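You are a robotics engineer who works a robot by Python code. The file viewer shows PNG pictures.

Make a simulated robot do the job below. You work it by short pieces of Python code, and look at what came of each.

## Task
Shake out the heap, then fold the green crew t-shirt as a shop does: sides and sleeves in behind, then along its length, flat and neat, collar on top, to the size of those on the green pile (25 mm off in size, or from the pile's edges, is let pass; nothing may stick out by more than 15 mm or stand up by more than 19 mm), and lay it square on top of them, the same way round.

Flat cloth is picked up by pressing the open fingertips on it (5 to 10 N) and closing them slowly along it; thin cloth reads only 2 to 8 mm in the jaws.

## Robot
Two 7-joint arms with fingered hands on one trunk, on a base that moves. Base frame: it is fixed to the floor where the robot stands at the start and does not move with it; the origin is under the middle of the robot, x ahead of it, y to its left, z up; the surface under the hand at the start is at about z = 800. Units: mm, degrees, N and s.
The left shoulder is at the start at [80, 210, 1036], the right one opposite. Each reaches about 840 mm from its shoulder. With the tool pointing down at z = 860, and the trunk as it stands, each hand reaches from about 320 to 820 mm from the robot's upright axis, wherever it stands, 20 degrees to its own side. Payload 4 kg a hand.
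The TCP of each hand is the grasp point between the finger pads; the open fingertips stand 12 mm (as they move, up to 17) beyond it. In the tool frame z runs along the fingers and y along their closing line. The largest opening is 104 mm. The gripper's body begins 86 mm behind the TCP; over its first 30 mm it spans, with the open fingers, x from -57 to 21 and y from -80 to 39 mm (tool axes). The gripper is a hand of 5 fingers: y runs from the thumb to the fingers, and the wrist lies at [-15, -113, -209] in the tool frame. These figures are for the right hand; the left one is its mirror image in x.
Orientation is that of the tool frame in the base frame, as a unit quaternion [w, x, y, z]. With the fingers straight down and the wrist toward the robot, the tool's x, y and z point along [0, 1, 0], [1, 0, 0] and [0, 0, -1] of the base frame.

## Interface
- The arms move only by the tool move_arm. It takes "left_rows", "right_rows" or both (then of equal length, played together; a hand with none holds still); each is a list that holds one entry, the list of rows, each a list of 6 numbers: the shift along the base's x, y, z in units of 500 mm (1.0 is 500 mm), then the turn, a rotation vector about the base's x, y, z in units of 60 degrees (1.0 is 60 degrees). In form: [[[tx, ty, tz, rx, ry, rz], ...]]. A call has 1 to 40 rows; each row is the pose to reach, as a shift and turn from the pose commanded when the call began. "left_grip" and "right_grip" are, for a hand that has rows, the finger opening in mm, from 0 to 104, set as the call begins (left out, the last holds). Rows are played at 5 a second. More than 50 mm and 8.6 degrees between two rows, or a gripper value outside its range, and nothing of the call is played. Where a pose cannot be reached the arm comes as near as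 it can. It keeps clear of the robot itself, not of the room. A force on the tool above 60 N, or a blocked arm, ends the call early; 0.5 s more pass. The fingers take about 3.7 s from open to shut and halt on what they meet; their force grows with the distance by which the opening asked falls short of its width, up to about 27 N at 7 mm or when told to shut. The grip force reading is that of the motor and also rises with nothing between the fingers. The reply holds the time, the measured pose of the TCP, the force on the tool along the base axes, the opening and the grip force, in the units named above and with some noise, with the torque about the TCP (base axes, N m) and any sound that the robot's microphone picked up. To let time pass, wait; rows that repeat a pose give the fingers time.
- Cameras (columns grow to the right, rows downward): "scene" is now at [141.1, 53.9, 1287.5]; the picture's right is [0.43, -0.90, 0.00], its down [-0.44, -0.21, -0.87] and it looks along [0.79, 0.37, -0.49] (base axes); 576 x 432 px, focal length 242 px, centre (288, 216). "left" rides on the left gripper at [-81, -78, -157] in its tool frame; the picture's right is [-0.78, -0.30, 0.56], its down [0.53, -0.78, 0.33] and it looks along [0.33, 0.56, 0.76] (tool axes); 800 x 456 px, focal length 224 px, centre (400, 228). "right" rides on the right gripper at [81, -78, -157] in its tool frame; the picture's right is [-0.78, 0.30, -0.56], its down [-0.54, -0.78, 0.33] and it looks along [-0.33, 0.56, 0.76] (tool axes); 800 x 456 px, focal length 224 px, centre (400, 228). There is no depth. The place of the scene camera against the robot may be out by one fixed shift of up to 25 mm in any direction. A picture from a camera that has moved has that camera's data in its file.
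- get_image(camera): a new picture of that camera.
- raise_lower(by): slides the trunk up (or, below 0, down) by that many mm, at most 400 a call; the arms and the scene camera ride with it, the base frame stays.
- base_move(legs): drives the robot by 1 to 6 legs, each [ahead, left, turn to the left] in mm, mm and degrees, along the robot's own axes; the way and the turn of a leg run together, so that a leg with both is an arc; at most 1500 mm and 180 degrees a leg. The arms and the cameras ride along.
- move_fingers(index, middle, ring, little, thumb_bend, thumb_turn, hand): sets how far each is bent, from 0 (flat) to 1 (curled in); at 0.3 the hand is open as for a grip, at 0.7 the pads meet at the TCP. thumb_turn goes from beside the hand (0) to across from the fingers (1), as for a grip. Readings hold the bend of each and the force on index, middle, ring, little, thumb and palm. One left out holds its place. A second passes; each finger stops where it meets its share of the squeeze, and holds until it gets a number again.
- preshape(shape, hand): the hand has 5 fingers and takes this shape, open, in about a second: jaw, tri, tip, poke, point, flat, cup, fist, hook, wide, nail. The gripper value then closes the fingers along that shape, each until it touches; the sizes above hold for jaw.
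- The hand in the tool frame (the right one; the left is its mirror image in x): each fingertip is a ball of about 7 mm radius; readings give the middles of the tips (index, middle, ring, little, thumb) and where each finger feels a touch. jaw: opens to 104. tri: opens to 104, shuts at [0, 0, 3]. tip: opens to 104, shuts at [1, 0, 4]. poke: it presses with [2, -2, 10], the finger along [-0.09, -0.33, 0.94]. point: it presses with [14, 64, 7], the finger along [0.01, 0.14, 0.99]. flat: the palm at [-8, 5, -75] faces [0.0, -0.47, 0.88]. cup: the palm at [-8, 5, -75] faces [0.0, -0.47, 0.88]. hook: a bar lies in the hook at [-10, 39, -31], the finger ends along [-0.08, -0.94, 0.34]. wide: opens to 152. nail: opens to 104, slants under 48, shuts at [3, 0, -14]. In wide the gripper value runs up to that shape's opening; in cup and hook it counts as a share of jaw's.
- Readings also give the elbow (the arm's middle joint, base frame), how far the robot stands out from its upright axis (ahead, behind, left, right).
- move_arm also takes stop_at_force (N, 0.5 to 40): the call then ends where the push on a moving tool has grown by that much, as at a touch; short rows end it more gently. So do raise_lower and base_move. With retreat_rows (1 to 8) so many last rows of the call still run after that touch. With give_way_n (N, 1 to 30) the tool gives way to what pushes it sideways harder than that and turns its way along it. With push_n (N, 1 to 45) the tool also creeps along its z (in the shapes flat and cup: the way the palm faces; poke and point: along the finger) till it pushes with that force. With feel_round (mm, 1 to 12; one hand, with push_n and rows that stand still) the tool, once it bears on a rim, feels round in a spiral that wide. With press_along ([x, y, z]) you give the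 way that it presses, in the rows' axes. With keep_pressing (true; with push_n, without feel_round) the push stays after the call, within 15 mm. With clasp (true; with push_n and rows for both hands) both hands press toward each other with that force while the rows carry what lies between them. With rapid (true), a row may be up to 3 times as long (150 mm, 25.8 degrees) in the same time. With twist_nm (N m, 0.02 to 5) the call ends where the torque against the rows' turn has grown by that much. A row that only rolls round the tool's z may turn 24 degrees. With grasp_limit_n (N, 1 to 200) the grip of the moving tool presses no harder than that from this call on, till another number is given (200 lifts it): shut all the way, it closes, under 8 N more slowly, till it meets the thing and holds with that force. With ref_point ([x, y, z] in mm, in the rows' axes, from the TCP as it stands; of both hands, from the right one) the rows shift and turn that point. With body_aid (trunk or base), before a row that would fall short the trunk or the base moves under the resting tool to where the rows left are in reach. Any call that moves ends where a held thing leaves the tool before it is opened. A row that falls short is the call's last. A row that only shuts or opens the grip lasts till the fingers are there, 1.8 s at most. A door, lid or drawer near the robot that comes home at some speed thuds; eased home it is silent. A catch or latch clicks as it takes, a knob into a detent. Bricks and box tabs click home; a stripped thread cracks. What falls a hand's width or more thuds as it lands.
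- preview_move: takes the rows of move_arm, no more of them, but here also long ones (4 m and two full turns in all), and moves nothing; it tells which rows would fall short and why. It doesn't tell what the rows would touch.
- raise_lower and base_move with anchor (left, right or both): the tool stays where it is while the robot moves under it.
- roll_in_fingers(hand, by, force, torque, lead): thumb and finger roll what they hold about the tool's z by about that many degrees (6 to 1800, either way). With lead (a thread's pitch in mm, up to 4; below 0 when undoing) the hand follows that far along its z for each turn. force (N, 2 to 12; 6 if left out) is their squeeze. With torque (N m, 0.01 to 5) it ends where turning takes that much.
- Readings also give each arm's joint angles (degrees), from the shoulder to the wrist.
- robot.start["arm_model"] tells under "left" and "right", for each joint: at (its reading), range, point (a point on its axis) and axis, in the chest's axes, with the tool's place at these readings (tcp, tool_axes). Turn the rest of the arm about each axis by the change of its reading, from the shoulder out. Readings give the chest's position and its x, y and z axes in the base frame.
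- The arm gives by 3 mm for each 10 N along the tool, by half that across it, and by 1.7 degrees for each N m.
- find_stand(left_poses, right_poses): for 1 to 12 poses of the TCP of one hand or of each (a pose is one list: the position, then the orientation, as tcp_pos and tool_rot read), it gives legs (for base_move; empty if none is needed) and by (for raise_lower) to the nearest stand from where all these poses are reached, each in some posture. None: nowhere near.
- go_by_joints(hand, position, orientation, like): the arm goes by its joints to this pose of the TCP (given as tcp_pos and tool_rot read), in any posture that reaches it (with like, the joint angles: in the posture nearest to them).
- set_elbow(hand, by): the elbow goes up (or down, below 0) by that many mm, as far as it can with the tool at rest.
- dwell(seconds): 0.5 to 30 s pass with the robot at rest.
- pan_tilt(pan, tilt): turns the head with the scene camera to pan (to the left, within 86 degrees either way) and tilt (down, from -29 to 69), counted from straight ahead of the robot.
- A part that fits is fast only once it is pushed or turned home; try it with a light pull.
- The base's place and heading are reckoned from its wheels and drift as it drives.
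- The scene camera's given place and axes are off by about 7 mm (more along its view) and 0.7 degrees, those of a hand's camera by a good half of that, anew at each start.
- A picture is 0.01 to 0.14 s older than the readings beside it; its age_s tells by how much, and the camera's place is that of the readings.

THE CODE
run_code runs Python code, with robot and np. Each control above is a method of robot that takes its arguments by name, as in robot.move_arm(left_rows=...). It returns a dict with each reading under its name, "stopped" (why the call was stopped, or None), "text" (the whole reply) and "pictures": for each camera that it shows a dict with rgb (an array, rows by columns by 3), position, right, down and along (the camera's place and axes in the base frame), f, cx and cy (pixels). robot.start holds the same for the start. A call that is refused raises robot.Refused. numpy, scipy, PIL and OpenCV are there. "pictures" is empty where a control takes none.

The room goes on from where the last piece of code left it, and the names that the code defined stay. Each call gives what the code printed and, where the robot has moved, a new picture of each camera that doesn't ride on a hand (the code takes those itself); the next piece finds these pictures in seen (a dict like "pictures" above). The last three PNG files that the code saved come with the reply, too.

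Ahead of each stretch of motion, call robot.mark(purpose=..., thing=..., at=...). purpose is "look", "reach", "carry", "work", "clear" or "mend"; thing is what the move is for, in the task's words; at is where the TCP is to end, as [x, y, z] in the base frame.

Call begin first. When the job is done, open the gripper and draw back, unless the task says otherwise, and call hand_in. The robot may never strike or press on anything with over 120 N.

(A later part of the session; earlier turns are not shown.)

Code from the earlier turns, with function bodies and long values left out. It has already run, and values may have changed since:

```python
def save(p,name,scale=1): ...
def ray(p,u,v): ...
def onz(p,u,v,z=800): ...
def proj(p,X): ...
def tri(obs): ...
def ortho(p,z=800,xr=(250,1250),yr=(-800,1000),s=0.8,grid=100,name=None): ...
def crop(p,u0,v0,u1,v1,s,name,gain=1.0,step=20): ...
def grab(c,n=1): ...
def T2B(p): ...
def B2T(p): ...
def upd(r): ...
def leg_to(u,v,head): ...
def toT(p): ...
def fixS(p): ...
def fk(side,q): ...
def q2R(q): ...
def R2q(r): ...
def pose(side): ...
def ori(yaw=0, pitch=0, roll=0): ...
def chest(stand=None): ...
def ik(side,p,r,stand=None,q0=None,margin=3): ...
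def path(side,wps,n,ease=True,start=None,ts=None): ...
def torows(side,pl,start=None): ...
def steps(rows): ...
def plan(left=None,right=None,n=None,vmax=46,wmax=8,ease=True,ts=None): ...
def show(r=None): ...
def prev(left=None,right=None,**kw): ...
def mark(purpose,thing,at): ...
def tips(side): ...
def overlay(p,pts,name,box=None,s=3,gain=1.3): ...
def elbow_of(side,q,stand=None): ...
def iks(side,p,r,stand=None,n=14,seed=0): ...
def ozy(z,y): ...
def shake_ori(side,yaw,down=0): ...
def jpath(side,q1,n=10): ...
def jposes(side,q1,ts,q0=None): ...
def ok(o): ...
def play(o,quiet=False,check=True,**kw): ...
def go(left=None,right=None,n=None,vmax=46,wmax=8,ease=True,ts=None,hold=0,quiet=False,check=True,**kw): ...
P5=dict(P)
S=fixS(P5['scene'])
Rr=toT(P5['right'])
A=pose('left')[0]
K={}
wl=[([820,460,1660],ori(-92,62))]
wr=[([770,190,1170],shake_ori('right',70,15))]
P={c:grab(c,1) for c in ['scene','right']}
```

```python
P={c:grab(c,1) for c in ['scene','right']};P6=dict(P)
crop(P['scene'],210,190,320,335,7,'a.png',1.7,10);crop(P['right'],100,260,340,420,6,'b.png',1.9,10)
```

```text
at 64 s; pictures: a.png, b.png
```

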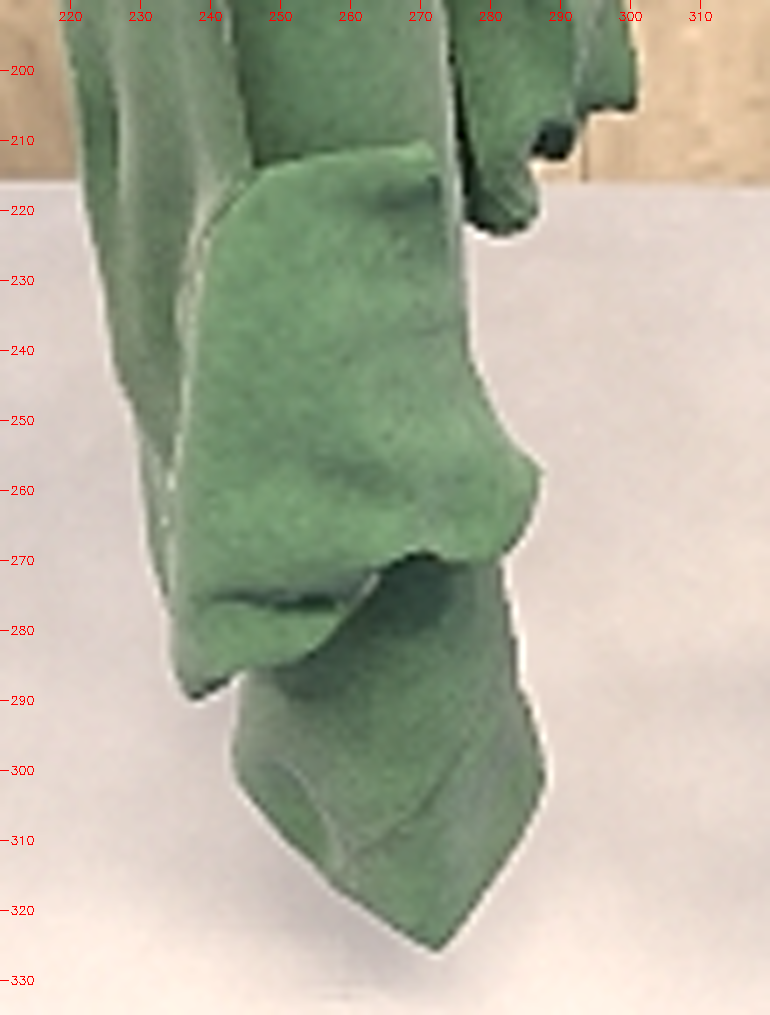

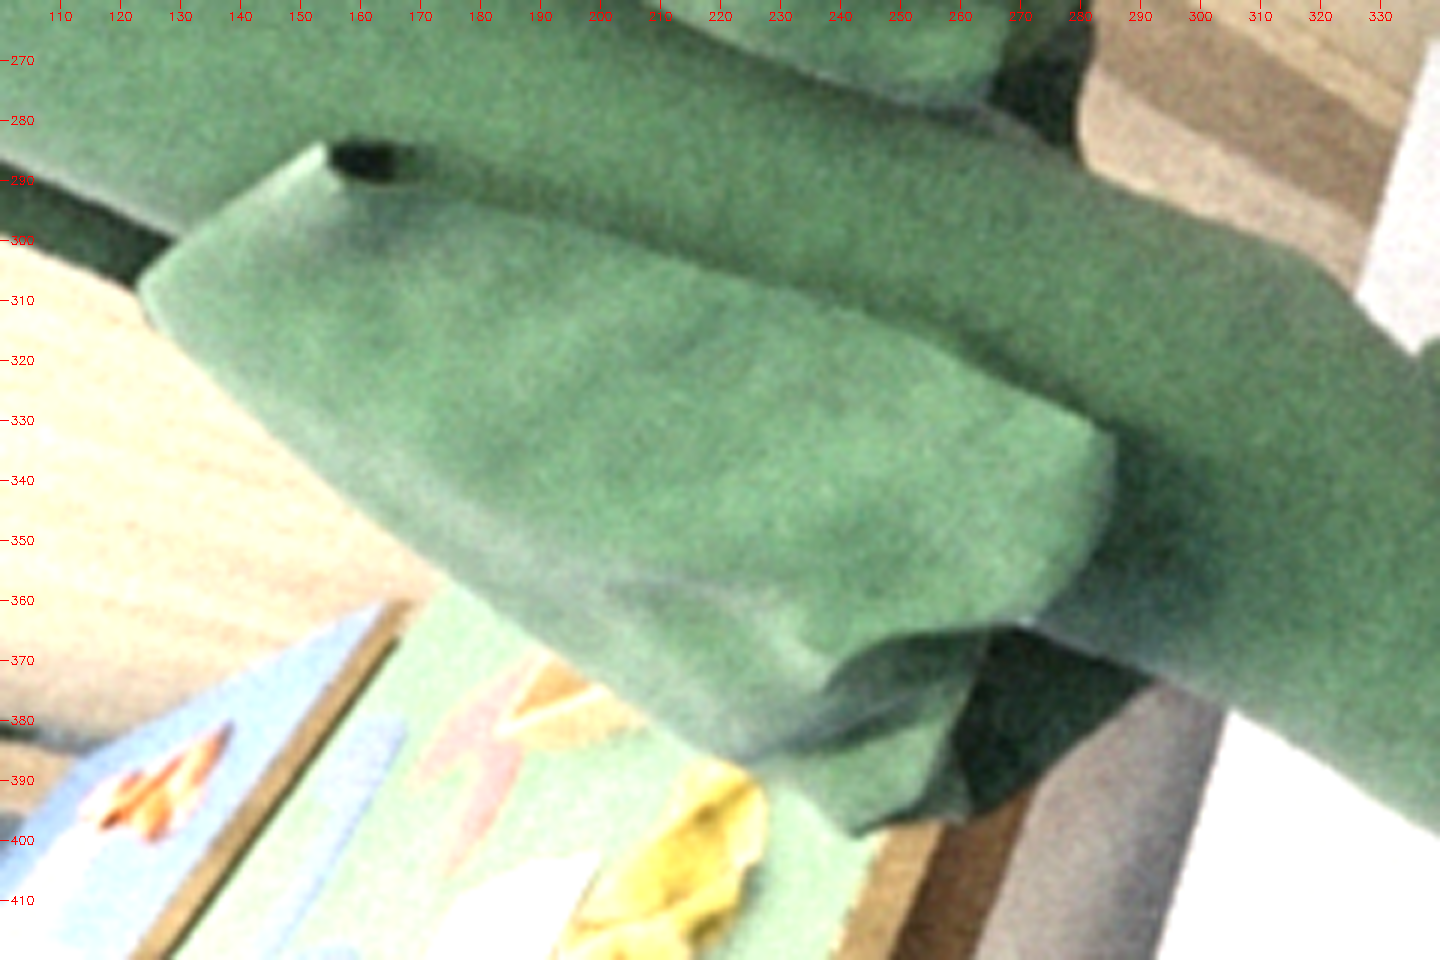

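```python
S=fixS(P6['scene']);Rr=toT(P6['right']);A=pose('left')[0]
for nm,(a,b) in dict(armpit=((246,214),(123,308)),slv_low=((271,210.5),(154,284)),slv_top=((287.5,257.5),(285,332)),c2=((281,270),(274,362)),mid=((270,269),(237,374)),shoulder=((238,290),(243,399))).items():
    X,e=tri([(S,*a),(Rr,*b)]);K[nm]=X;print(nm,X,round(e[0],1),'from hand',round(np.linalg.norm(X-A)))
P={c:grab(c,3) for c in ['right']}
crop(P['right'],100,180,420,430,4,'b.png',2.0,10)
```

```text
armpit [ 763.1  470.2 1293.3] 0.2 from hand 371
slv_low [ 778.4  424.4 1289. ] 0.0 from hand 375
slv_top [ 773.   392.5 1149.1] 1.0 from hand 517
c2 [ 743.1  406.6 1141.2] 1.6 from hand 527
mid [ 727.   428.8 1167.4] 1.5 from hand 502
shoulder [ 714.2  502.1 1114.4] 3.8 from hand 557
at 64 s; pictures: b.png
```

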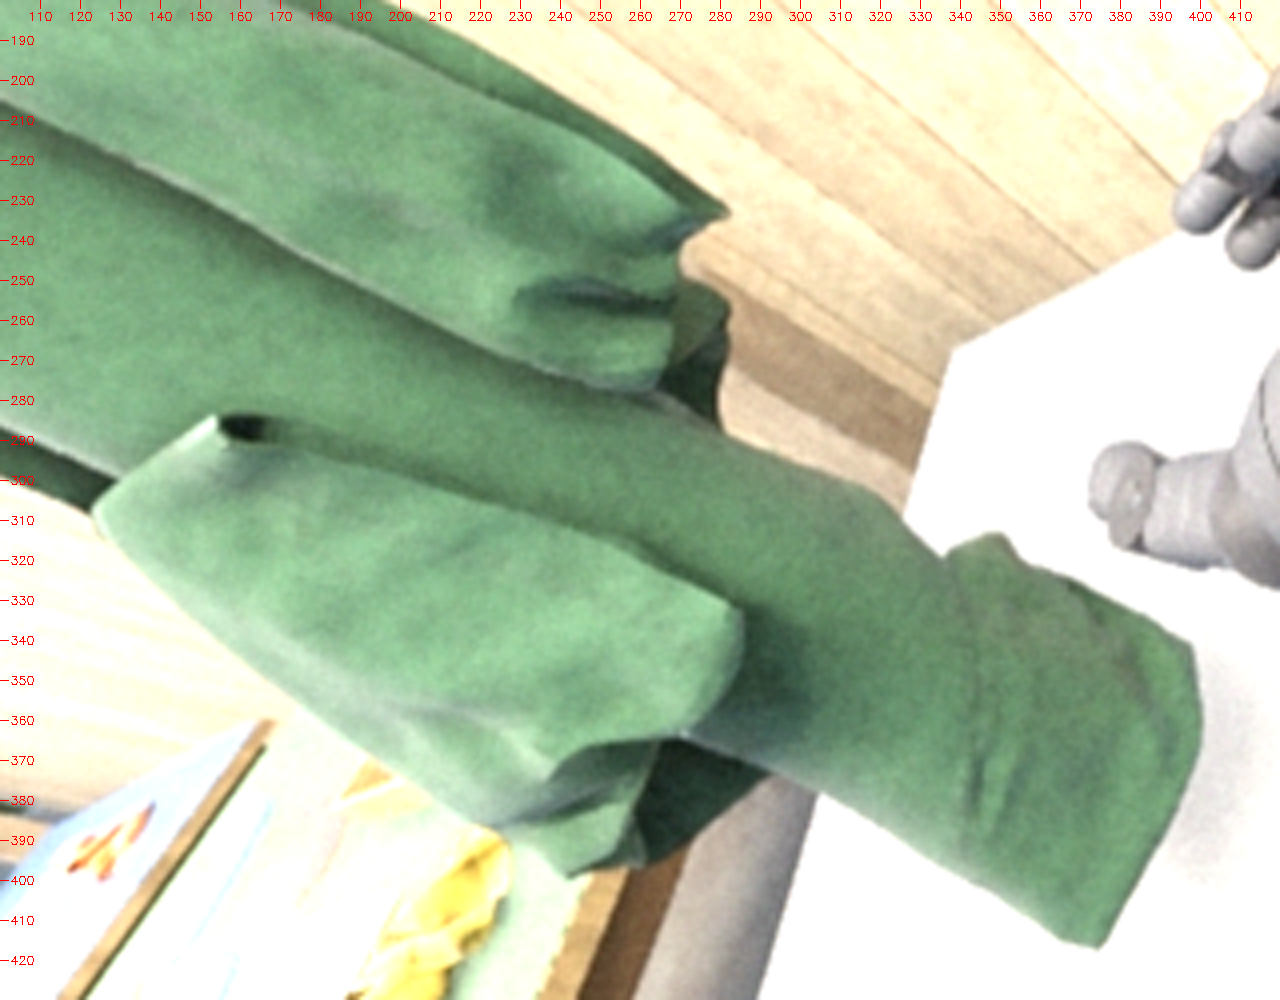

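```python
o=shake_ori('right',108,12)
g=np.array([759,404,1168.]);zd=o.as_matrix()[:,2]
mark('reach','sleeve of the t-shirt',g)
r=go(right=[(g-zd*70,o),(g,o)],vmax=35,right_grip=46)
P={c:grab(c,1) for c in ['scene','right']}
overlay(toT(P['right']),tips('right'),'b.png',(200,150,520,420),4,1.9);overlay(fixS(P['scene']),tips('right'),'a.png',(210,190,370,335),7,1.6)
```

```text
t 66.4 stopped None
left [ 819.9  460.7 1659.4] z [-0.03, -0.88, -0.47] y [-0.01, -0.47, 0.88] F [ 1.8  2.  -1.1] open 0.0 grip 26.5 ff [0.0, 0.1, 0.0, 0.1, 0.0, 0.1] q [10.0, 112.0, 7.0, 17.0, 98.0, -96.0, -49.0]
right [ 759.5  405.2 1167.5] z [-0.3, 0.93, -0.21] y [0.95, 0.3, -0.01] F [0.9 1.  2.9] open 44.2 grip 0.0 ff [0.0, 0.0, 0.0, 0.1, 0.0, 0.0] q [-25.0, 24.0, 34.0, 88.0, 64.0, -84.0, 12.0]
chest [ 266.1  382.2 1366.2]
["right joints allow a turn about the tool's z of: [150.0, -90.0]"]
at 67 s; pictures: scene, b.png, a.png
```

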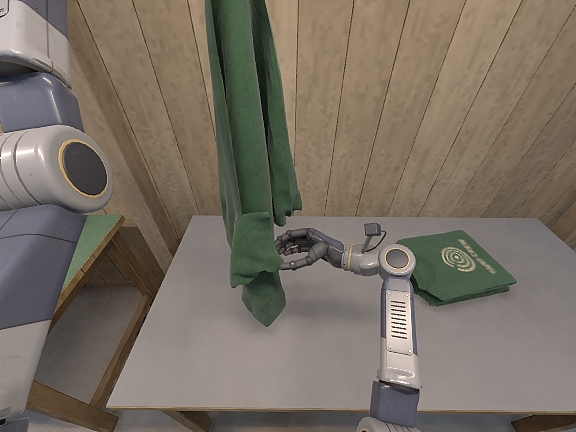

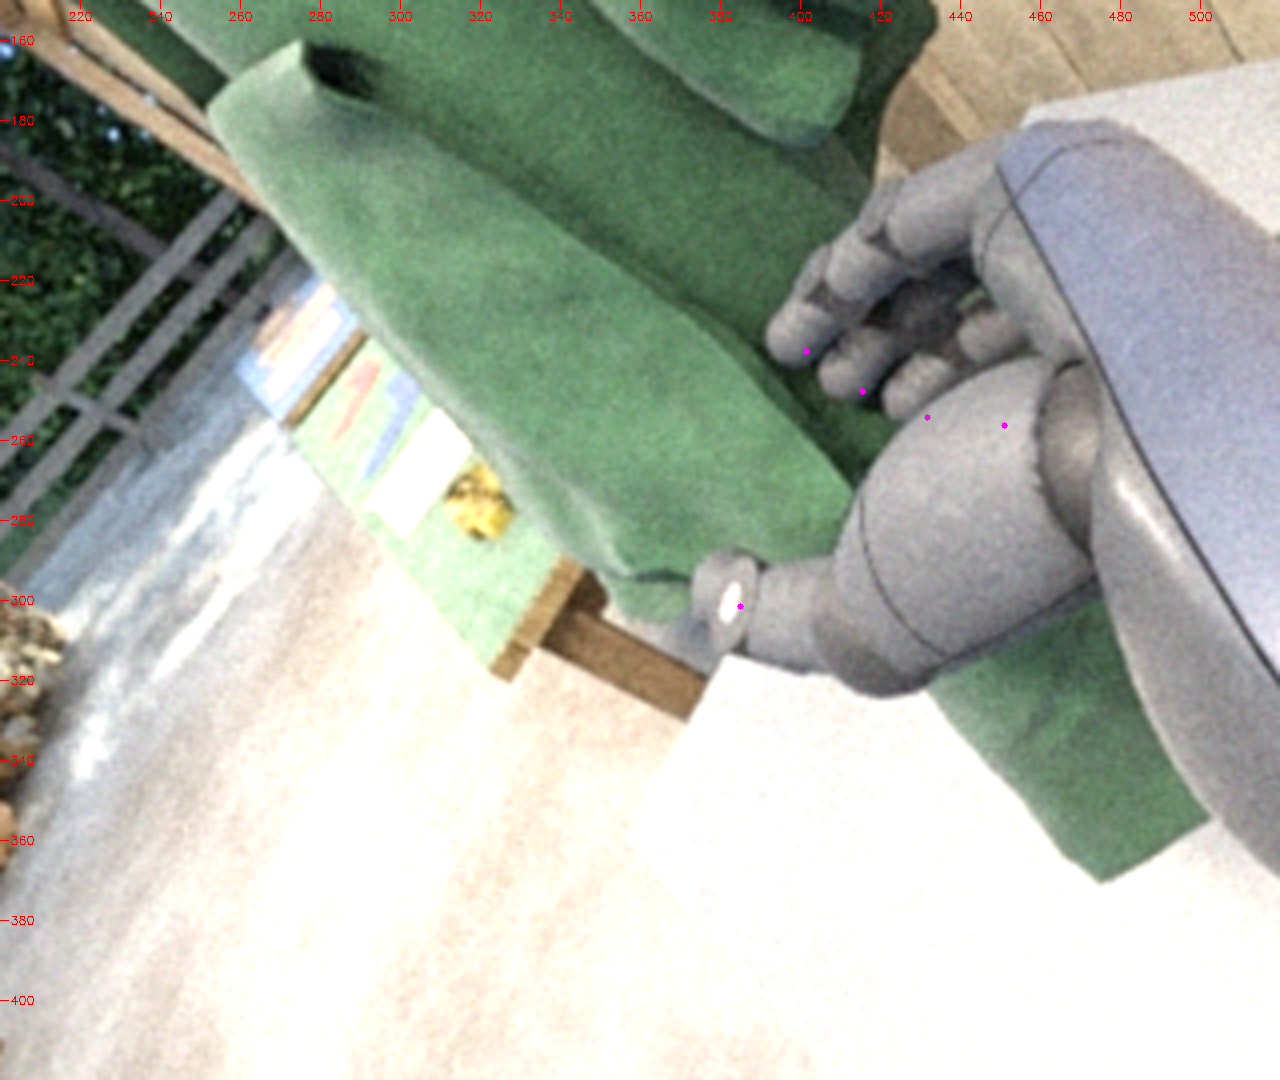

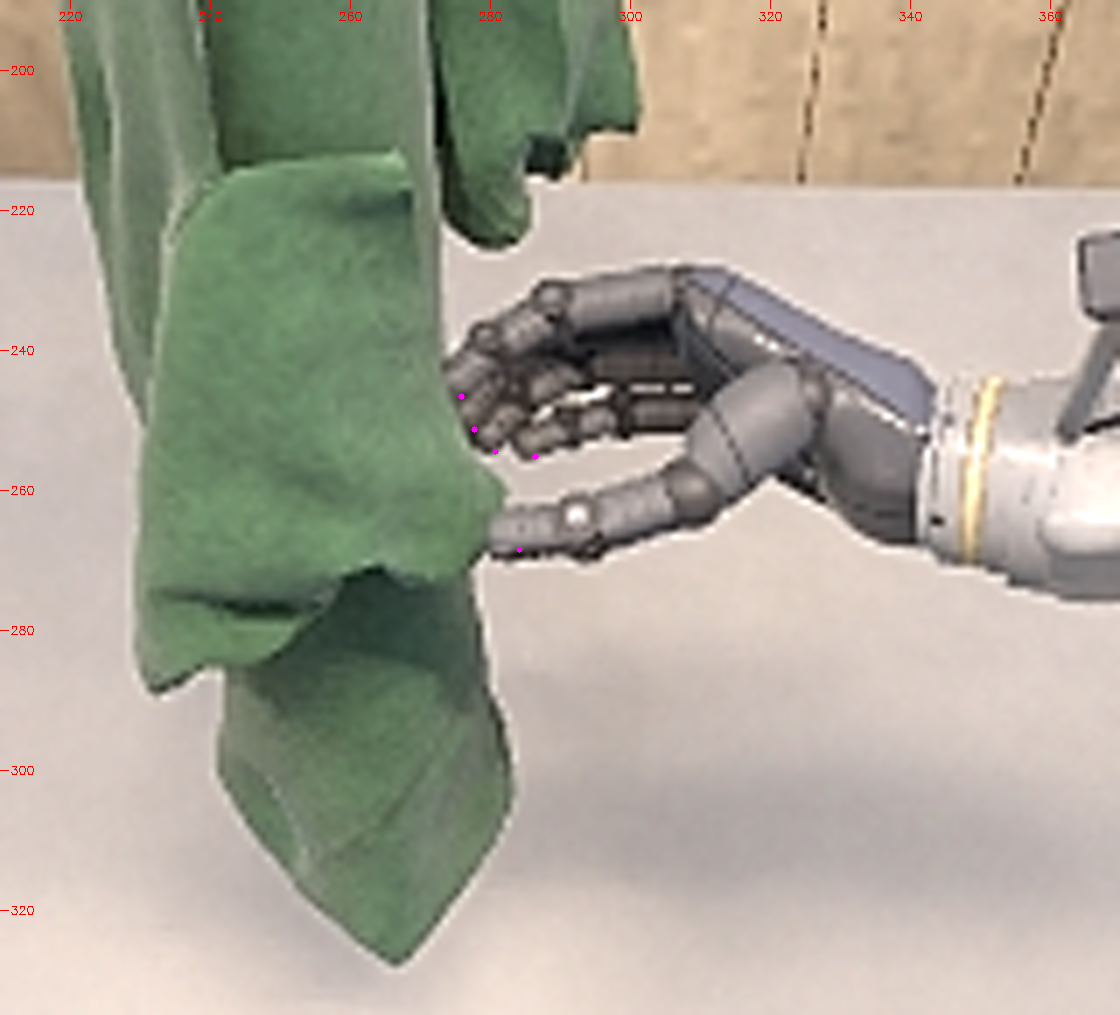

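```python
mark('reach','sleeve of the t-shirt',[749,424,1168])
r=go(right=[([749,424,1168],None)],n=2,hold=6,right_grip=0)
P={c:grab(c,1) for c in ['scene','right']}
overlay(toT(P['right']),tips('right'),'b.png',(200,150,520,420),3,1.9);overlay(fixS(P['scene']),tips('right'),'a.png',(210,190,370,335),6,1.6)
```

```text
t 69.4 stopped None
left [ 819.5  460.8 1659.7] z [-0.03, -0.88, -0.47] y [-0.01, -0.47, 0.88] F [ 2.7  0.1 -0.8] open 0.0 grip 27.0 ff [0.0, 0.0, 0.0, 0.1, 0.0, 0.0] q [10.0, 112.0, 7.0, 17.0, 98.0, -96.0, -49.0]
right [ 748.3  423.6 1169. ] z [-0.3, 0.93, -0.21] y [0.95, 0.3, -0.01] F [1.1 0.4 3.1] open 0.0 grip 0.0 ff [0.0, 0.0, 0.1, 0.0, 0.0, 0.0] q [-28.0, 22.0, 33.0, 91.0, 64.0, -81.0, 14.0]
chest [ 265.9  382.3 1366.2]
["right joints allow a turn about the tool's z of: [150.0, -100.0]"]
at 70 s; pictures: scene, b.png, a.png
```

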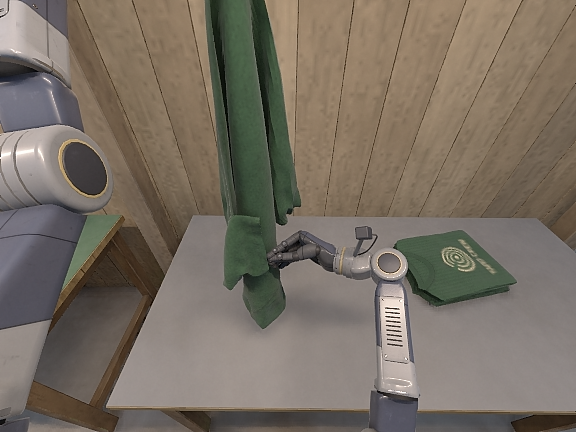

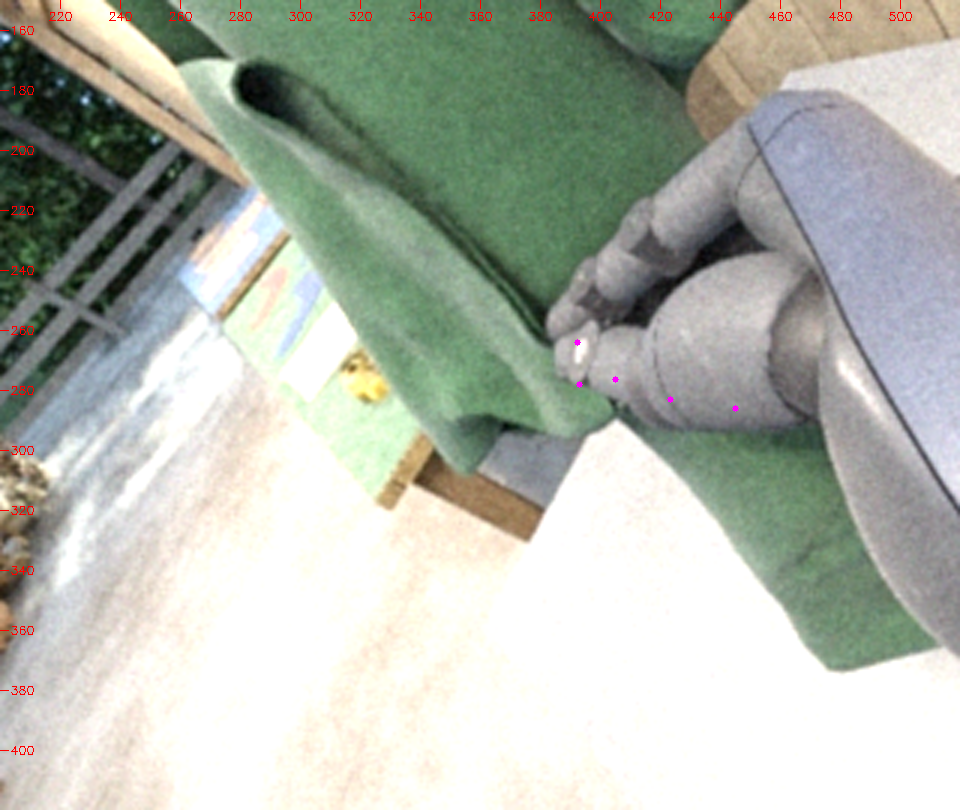

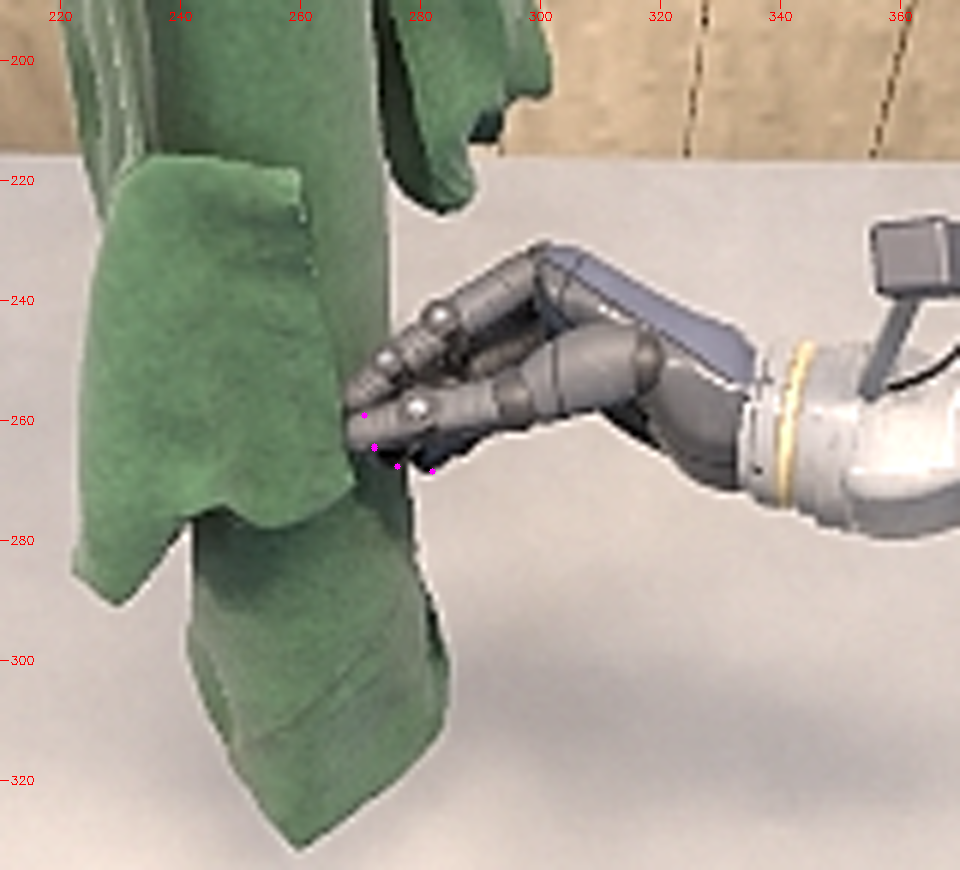

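```python
S=fixS(P['scene']);Rr=toT(P['right'])
print(tri([(S,269,270),(Rr,404,287)]),tri([(S,260,219),(Rr,280,170)]),tri([(S,257,278),(Rr,388,295)]));print(tips('right'))
o=shake_ori('right',100,12)
mark('mend','sleeve of the t-shirt',[742,385,1172])
r=go(right=[([742,385,1172],o)],n=3,hold=8,right_grip=72)
P={c:grab(c,1) for c in ['scene','right']}
overlay(toT(P['right']),tips('right'),'b.png',(200,150,520,420),4,1.9);overlay(fixS(P['scene']),tips('right'),'a.png',(210,190,370,335),7,1.6)
print(tips('right'))
```

```text
(array([ 740.2,  433.3, 1147.2]), [0.2432469318856238, 0.24324693188552152]) (array([ 757.7,  444.6, 1284.2]), [0.8003476435061779, 0.8003476435060463]) (array([ 727.1,  459.8, 1137.6]), [1.088846656591055, 1.088846656591173])
[[ 749.5  429.  1173.7]
 [ 747.1  425.7 1157.8]
 [ 750.5  417.9 1142.1]
 [ 757.5  405.4 1129.5]
 [ 739.6  424.9 1168.8]]
t 72.8 stopped None
left [ 819.5  460.6 1659.7] z [-0.03, -0.88, -0.47] y [-0.01, -0.47, 0.88] F [ 2.1  1.2 -0.2] open 0.0 grip 27.4 ff [0.0, 0.0, 0.0, 0.0, 0.0, 0.0] q [10.0, 112.0, 7.0, 17.0, 98.0, -96.0, -49.0]
right [ 742.1  384.8 1171.8] z [-0.17, 0.96, -0.21] y [0.98, 0.17, 0.0] F [0.8 1.1 3.3] open 70.4 grip 0.1 ff [0.0, 0.0, 0.1, 0.0, 0.0, 0.1] q [-27.0, 16.0, 36.0, 99.0, 65.0, -78.0, 17.0]
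chest [ 265.8  382.2 1366.2]
["right joints allow a turn about the tool's z of: [180.0, -120.0]"]
[[ 783.6  398.  1176.3]
 [ 784.2  393.  1160.3]
 [ 786.9  386.6 1145.5]
 [ 786.7  371.1 1133.6]
 [ 697.9  380.5 1171.5]]
at 73 s; pictures: scene, b.png, a.png
```

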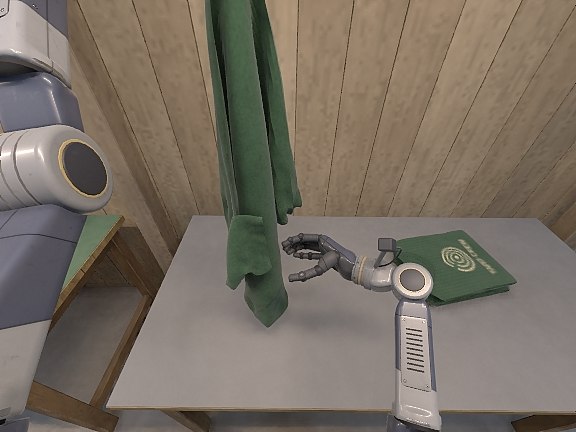

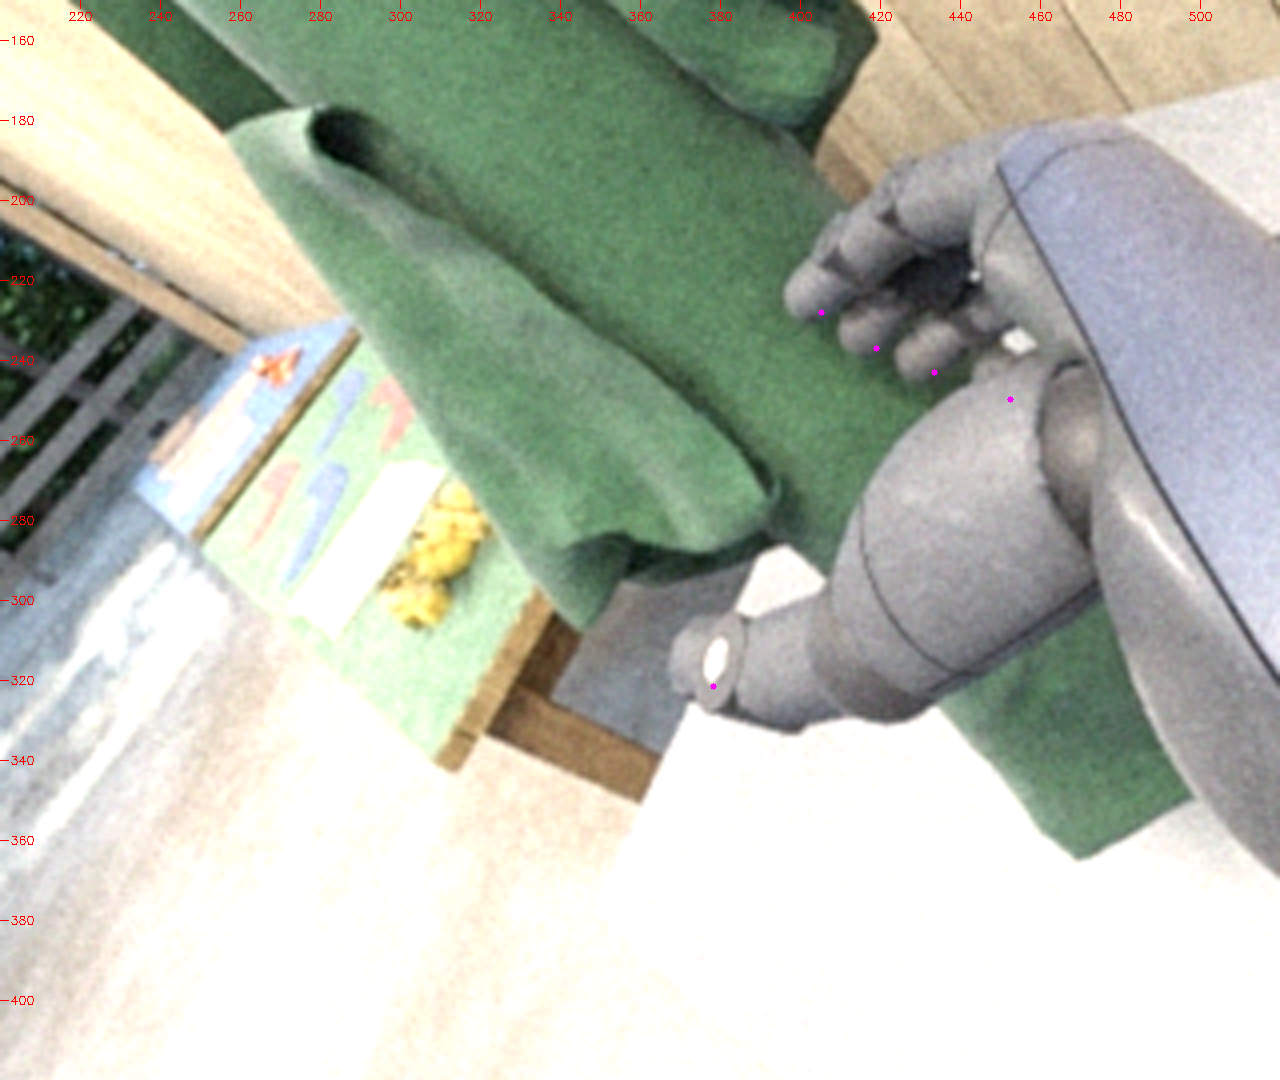

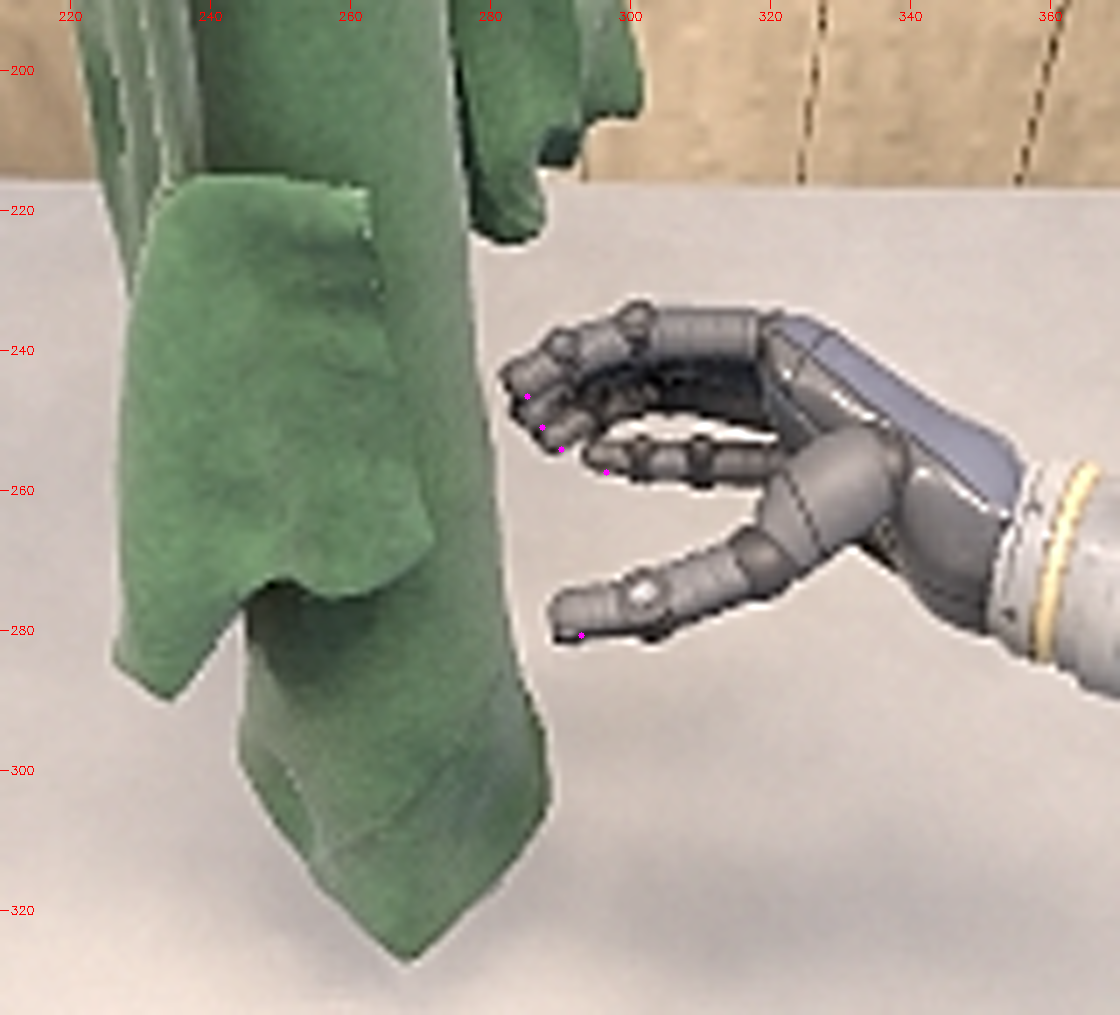

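```python
P={c:grab(c,1) for c in ['scene','right']}
S=fixS(P['scene']);Rr=toT(P['right'])
c1=tri([(S,272,267),(Rr,394,273)]);print(c1,tri([(S,259,275.5),(Rr,376,288)]),tri([(S,262,217),(Rr,279,178)]),tri([(S,250,273),(Rr,352,283)]))
g=c1[0]+[-24,27,24]
mark('mend','sleeve of the t-shirt',g)
r=go(right=[(g+[8,-45,3],None),(g,None)],n=5)
P={c:grab(c,1) for c in ['scene','right']}
overlay(toT(P['right']),tips('right'),'b.png',(200,150,520,420),4,1.9);overlay(fixS(P['scene']),tips('right'),'a.png',(210,190,370,335),6,1.6)
print(tips('right'))
```

```text
(array([ 750.9,  427.5, 1143.4]), [0.3149998627734912, 0.31499986277392816]) (array([ 732.9,  455.6, 1136.3]), [0.2948670986960655, 0.2948670986963764]) (array([ 761.5,  441.4, 1284.6]), [1.7467598040904477, 1.746759804090539]) (array([ 725.4,  472.6, 1157.2]), [0.26606996520850723, 0.26606996520852677])
t 74.6 stopped None
left [ 819.5  460.8 1659.6] z [-0.03, -0.88, -0.47] y [-0.01, -0.47, 0.88] F [ 2.1  1.2 -0.1] open 0.0 grip 26.6 ff [0.1, 0.1, 0.0, 0.0, 0.0, 0.0] q [10.0, 112.0, 7.0, 17.0, 98.0, -96.0, -49.0]
right [ 726.4  454.6 1166.7] z [-0.17, 0.96, -0.21] y [0.98, 0.17, 0.0] F [0.4 0.9 3.7] open 70.6 grip 0.1 ff [0.1, 0.0, 0.0, 0.0, 0.0, 0.0] q [-36.0, 12.0, 30.0, 101.0, 60.0, -64.0, 22.0]
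chest [ 265.8  382.3 1366.2]
["right joints allow a turn about the tool's z of: [160.0, -170.0]"]
[[ 768.   467.7 1171.2]
 [ 768.5  462.7 1155.2]
 [ 771.2  456.3 1140.4]
 [ 770.9  440.8 1128.4]
 [ 682.2  450.4 1166.4]]
at 75 s; pictures: scene, b.png, a.png
```

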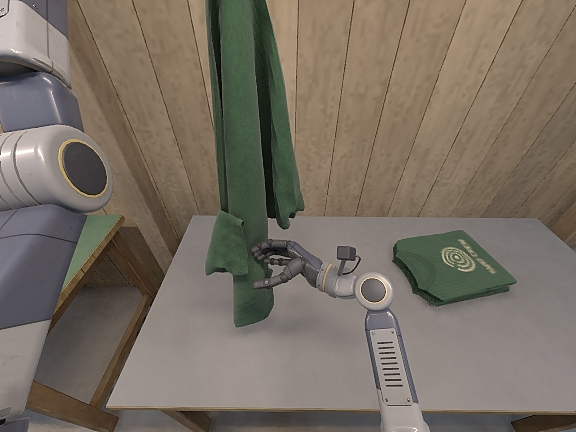

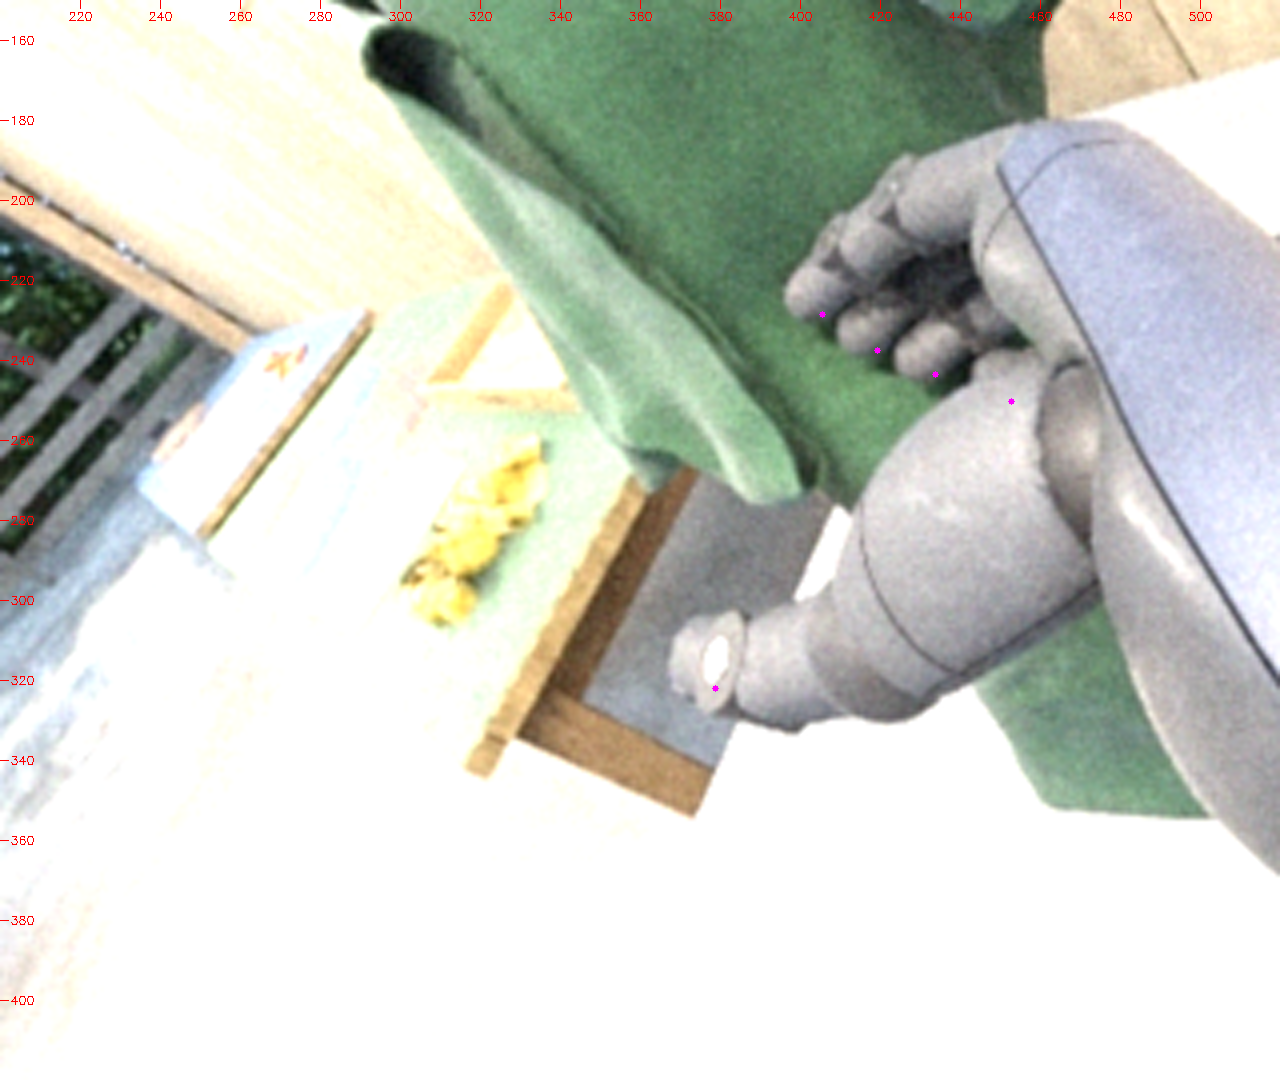

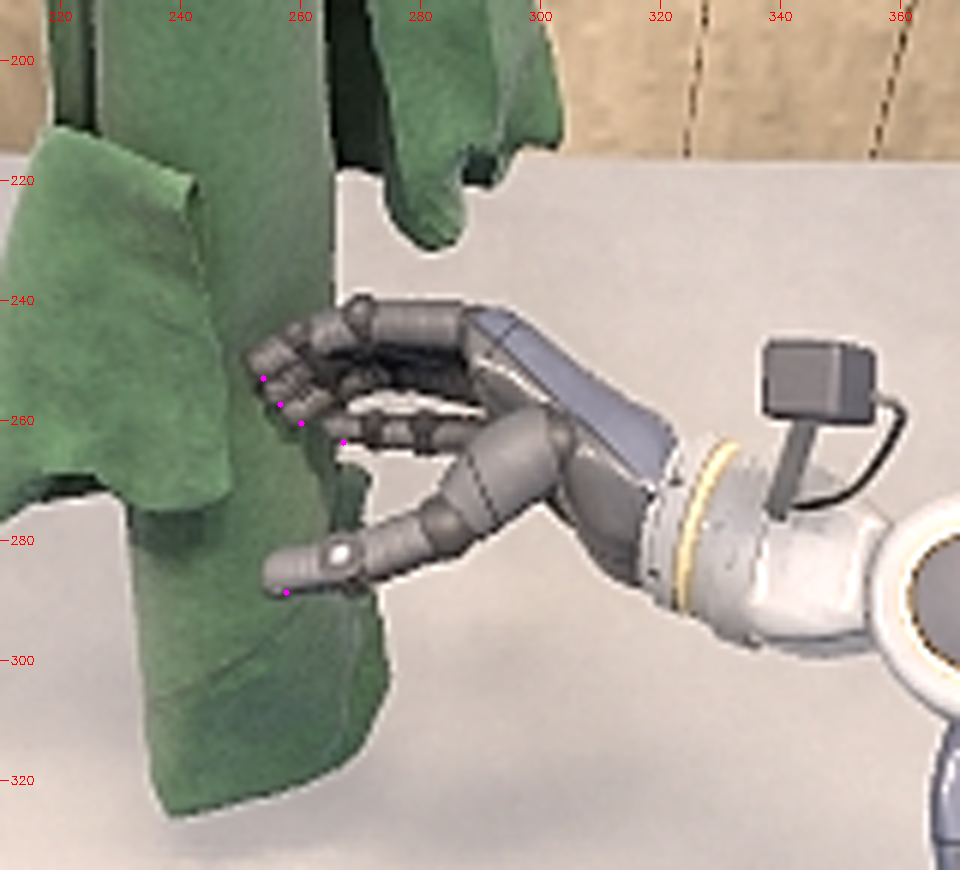

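```python
o=shake_ori('right',105,0)
mark('mend','sleeve of the t-shirt',[715,452,1098])
r=go(right=[([715,452,1098],o)],n=4,hold=8,right_grip=54)
P={c:grab(c,1) for c in ['scene','right']}
overlay(toT(P['right']),tips('right'),'b.png',(170,100,490,370),4,1.9);overlay(fixS(P['scene']),tips('right'),'a.png',(200,190,360,335),7,1.6)
print(tips('right'))
```

```text
t 78.0 stopped None
left [ 819.5  460.8 1659.6] z [-0.03, -0.88, -0.47] y [-0.01, -0.47, 0.88] F [ 2.3  1.3 -0.1] open 0.0 grip 27.0 ff [0.1, 0.1, 0.1, 0.0, 0.0, 0.0] q [10.0, 112.0, 7.0, 17.0, 98.0, -96.0, -49.0]
right [ 715.6  452.  1098.4] z [-0.26, 0.97, -0.0] y [0.97, 0.26, 0.0] F [-1.3  1.5  4. ] open 53.0 grip 0.0 ff [0.0, 0.0, 0.1, 0.0, 0.0, 0.0] q [-36.0, 8.0, 32.0, 83.0, 86.0, -63.0, -1.0]
chest [ 265.8  382.3 1366.2]
["right joints allow a turn about the tool's z of: [160.0, -90.0]"]
[[ 747.6  464.8 1104.5]
 [ 747.5  465.  1087.1]
 [ 748.5  461.1 1071.1]
 [ 754.1  449.3 1055.6]
 [ 681.6  445.9 1098.6]]
at 78 s; pictures: scene, b.png, a.png
```

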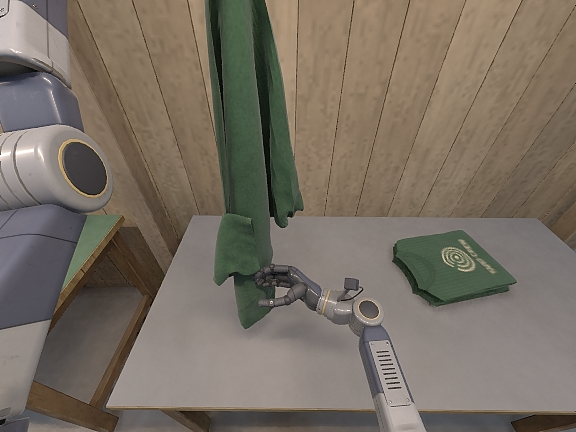

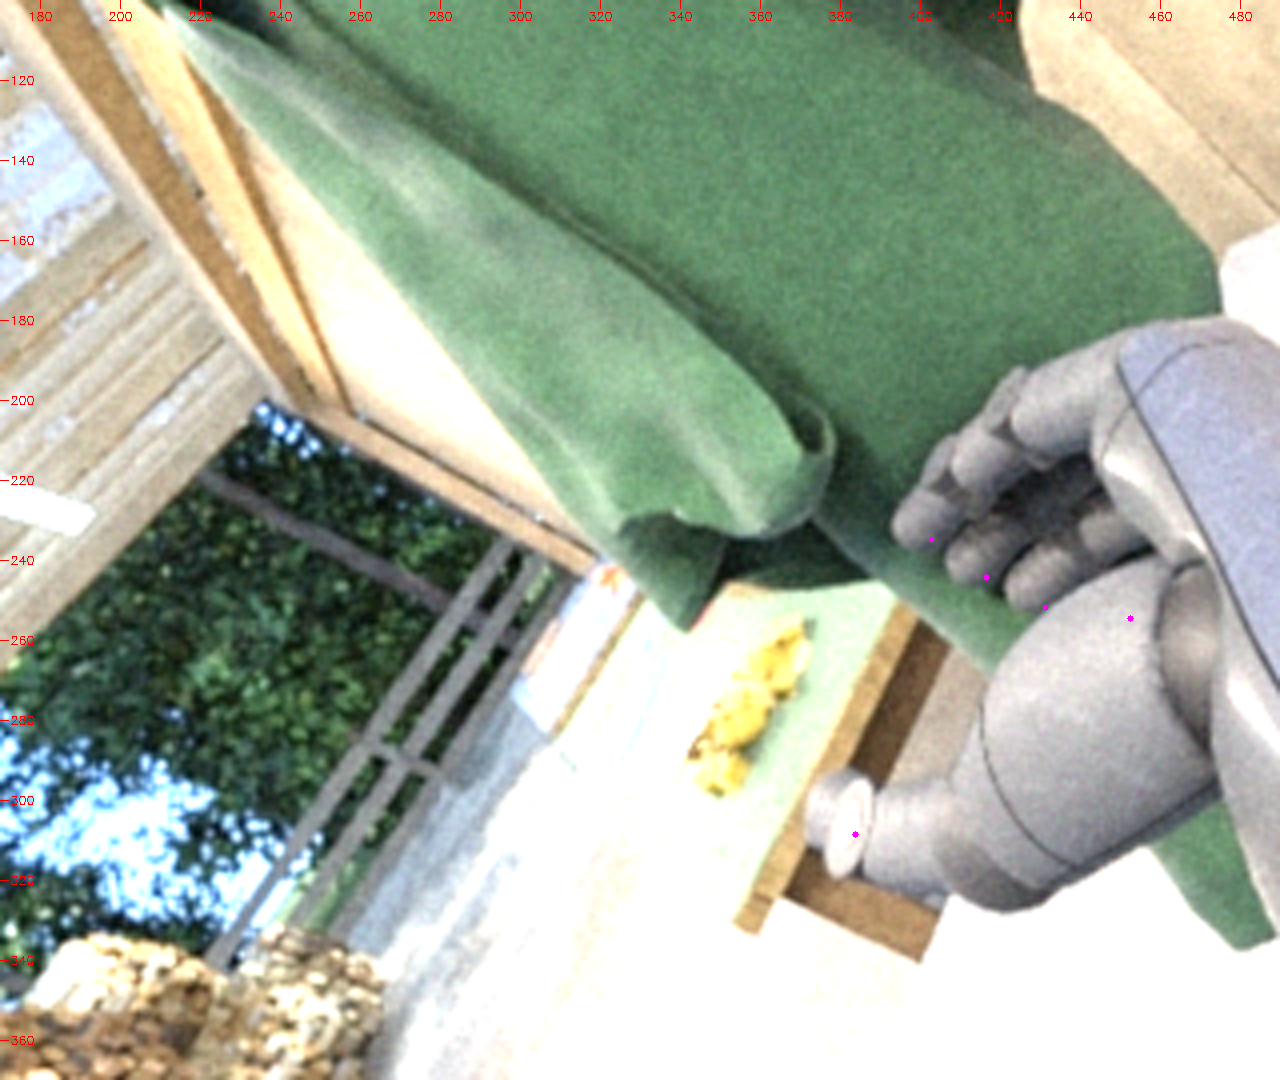

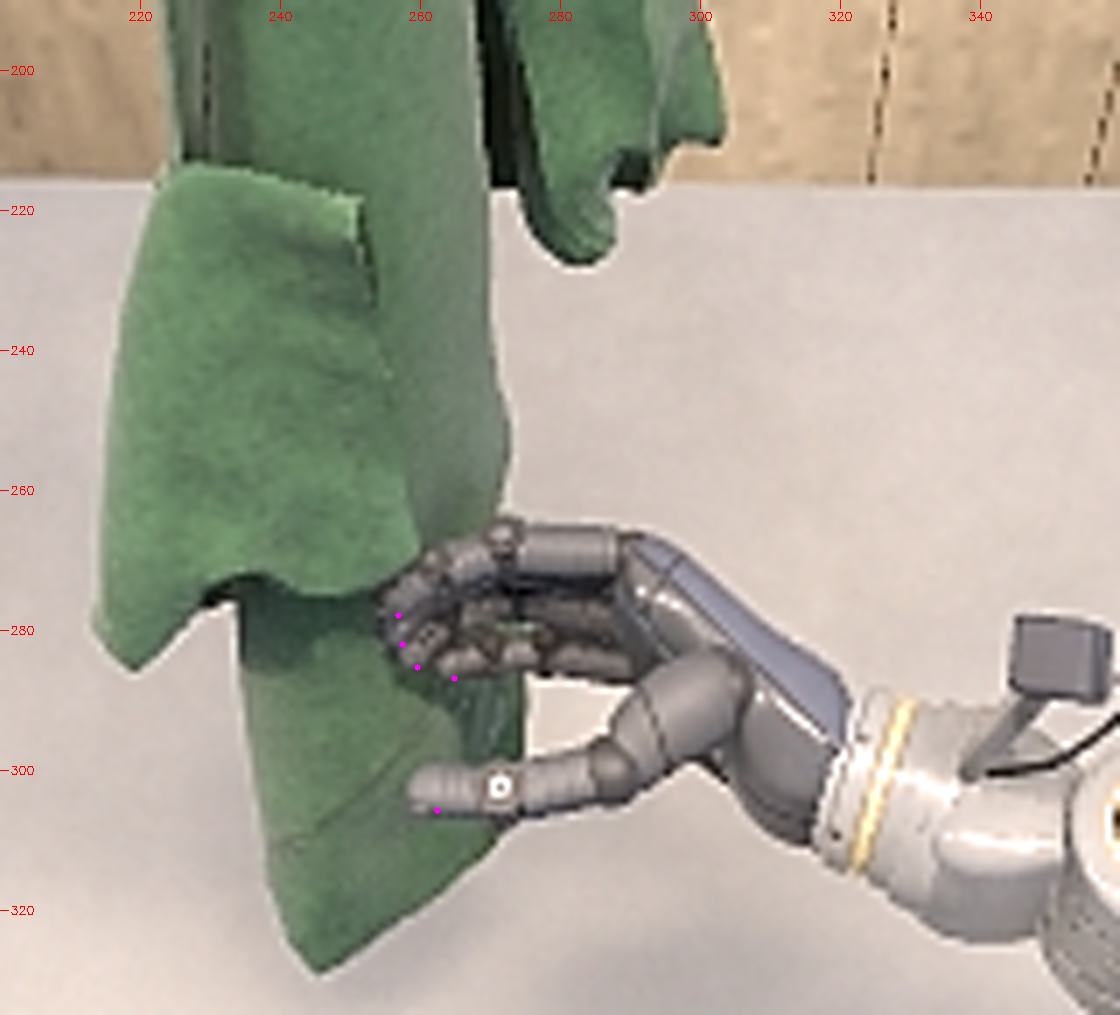

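```python
mark('mend','sleeve of the t-shirt',[718,490,1098])
r=go(right=[([697,462,1098],None),([697,482,1098],None),([718,490,1098],None)],n=7,hold=3,right_grip=58)
P={c:grab(c,1) for c in ['scene','right']}
overlay(toT(P['right']),tips('right'),'b.png',(200,100,520,370),4,1.9);overlay(fixS(P['scene']),tips('right'),'a.png',(190,190,350,335),7,1.6)
print(tips('right'))
```

```text
t 80.1 stopped None
left [ 819.2  460.8 1659.7] z [-0.03, -0.88, -0.47] y [-0.01, -0.47, 0.88] F [ 1.4  0.8 -0.9] open 0.0 grip 27.1 ff [0.1, 0.0, 0.1, 0.1, 0.0, 0.0] q [10.0, 112.0, 7.0, 17.0, 98.0, -96.0, -49.0]
right [ 717.9  490.  1098.1] z [-0.26, 0.97, -0.0] y [0.97, 0.26, 0.0] F [-1.4  1.2  4.4] open 56.4 grip 0.2 ff [0.0, 0.1, 0.1, 0.1, 0.0, 0.0] q [-39.0, 10.0, 29.0, 81.0, 86.0, -57.0, -1.0]
chest [ 265.6  382.3 1366.2]
["right joints allow a turn about the tool's z of: [160.0, -90.0]"]
[[ 750.8  503.1 1103.9]
 [ 751.7  503.2 1087.3]
 [ 754.1  499.2 1071. ]
 [ 758.9  488.2 1055.2]
 [ 681.3  483.5 1097.6]]
at 81 s; pictures: scene, b.png, a.png
```

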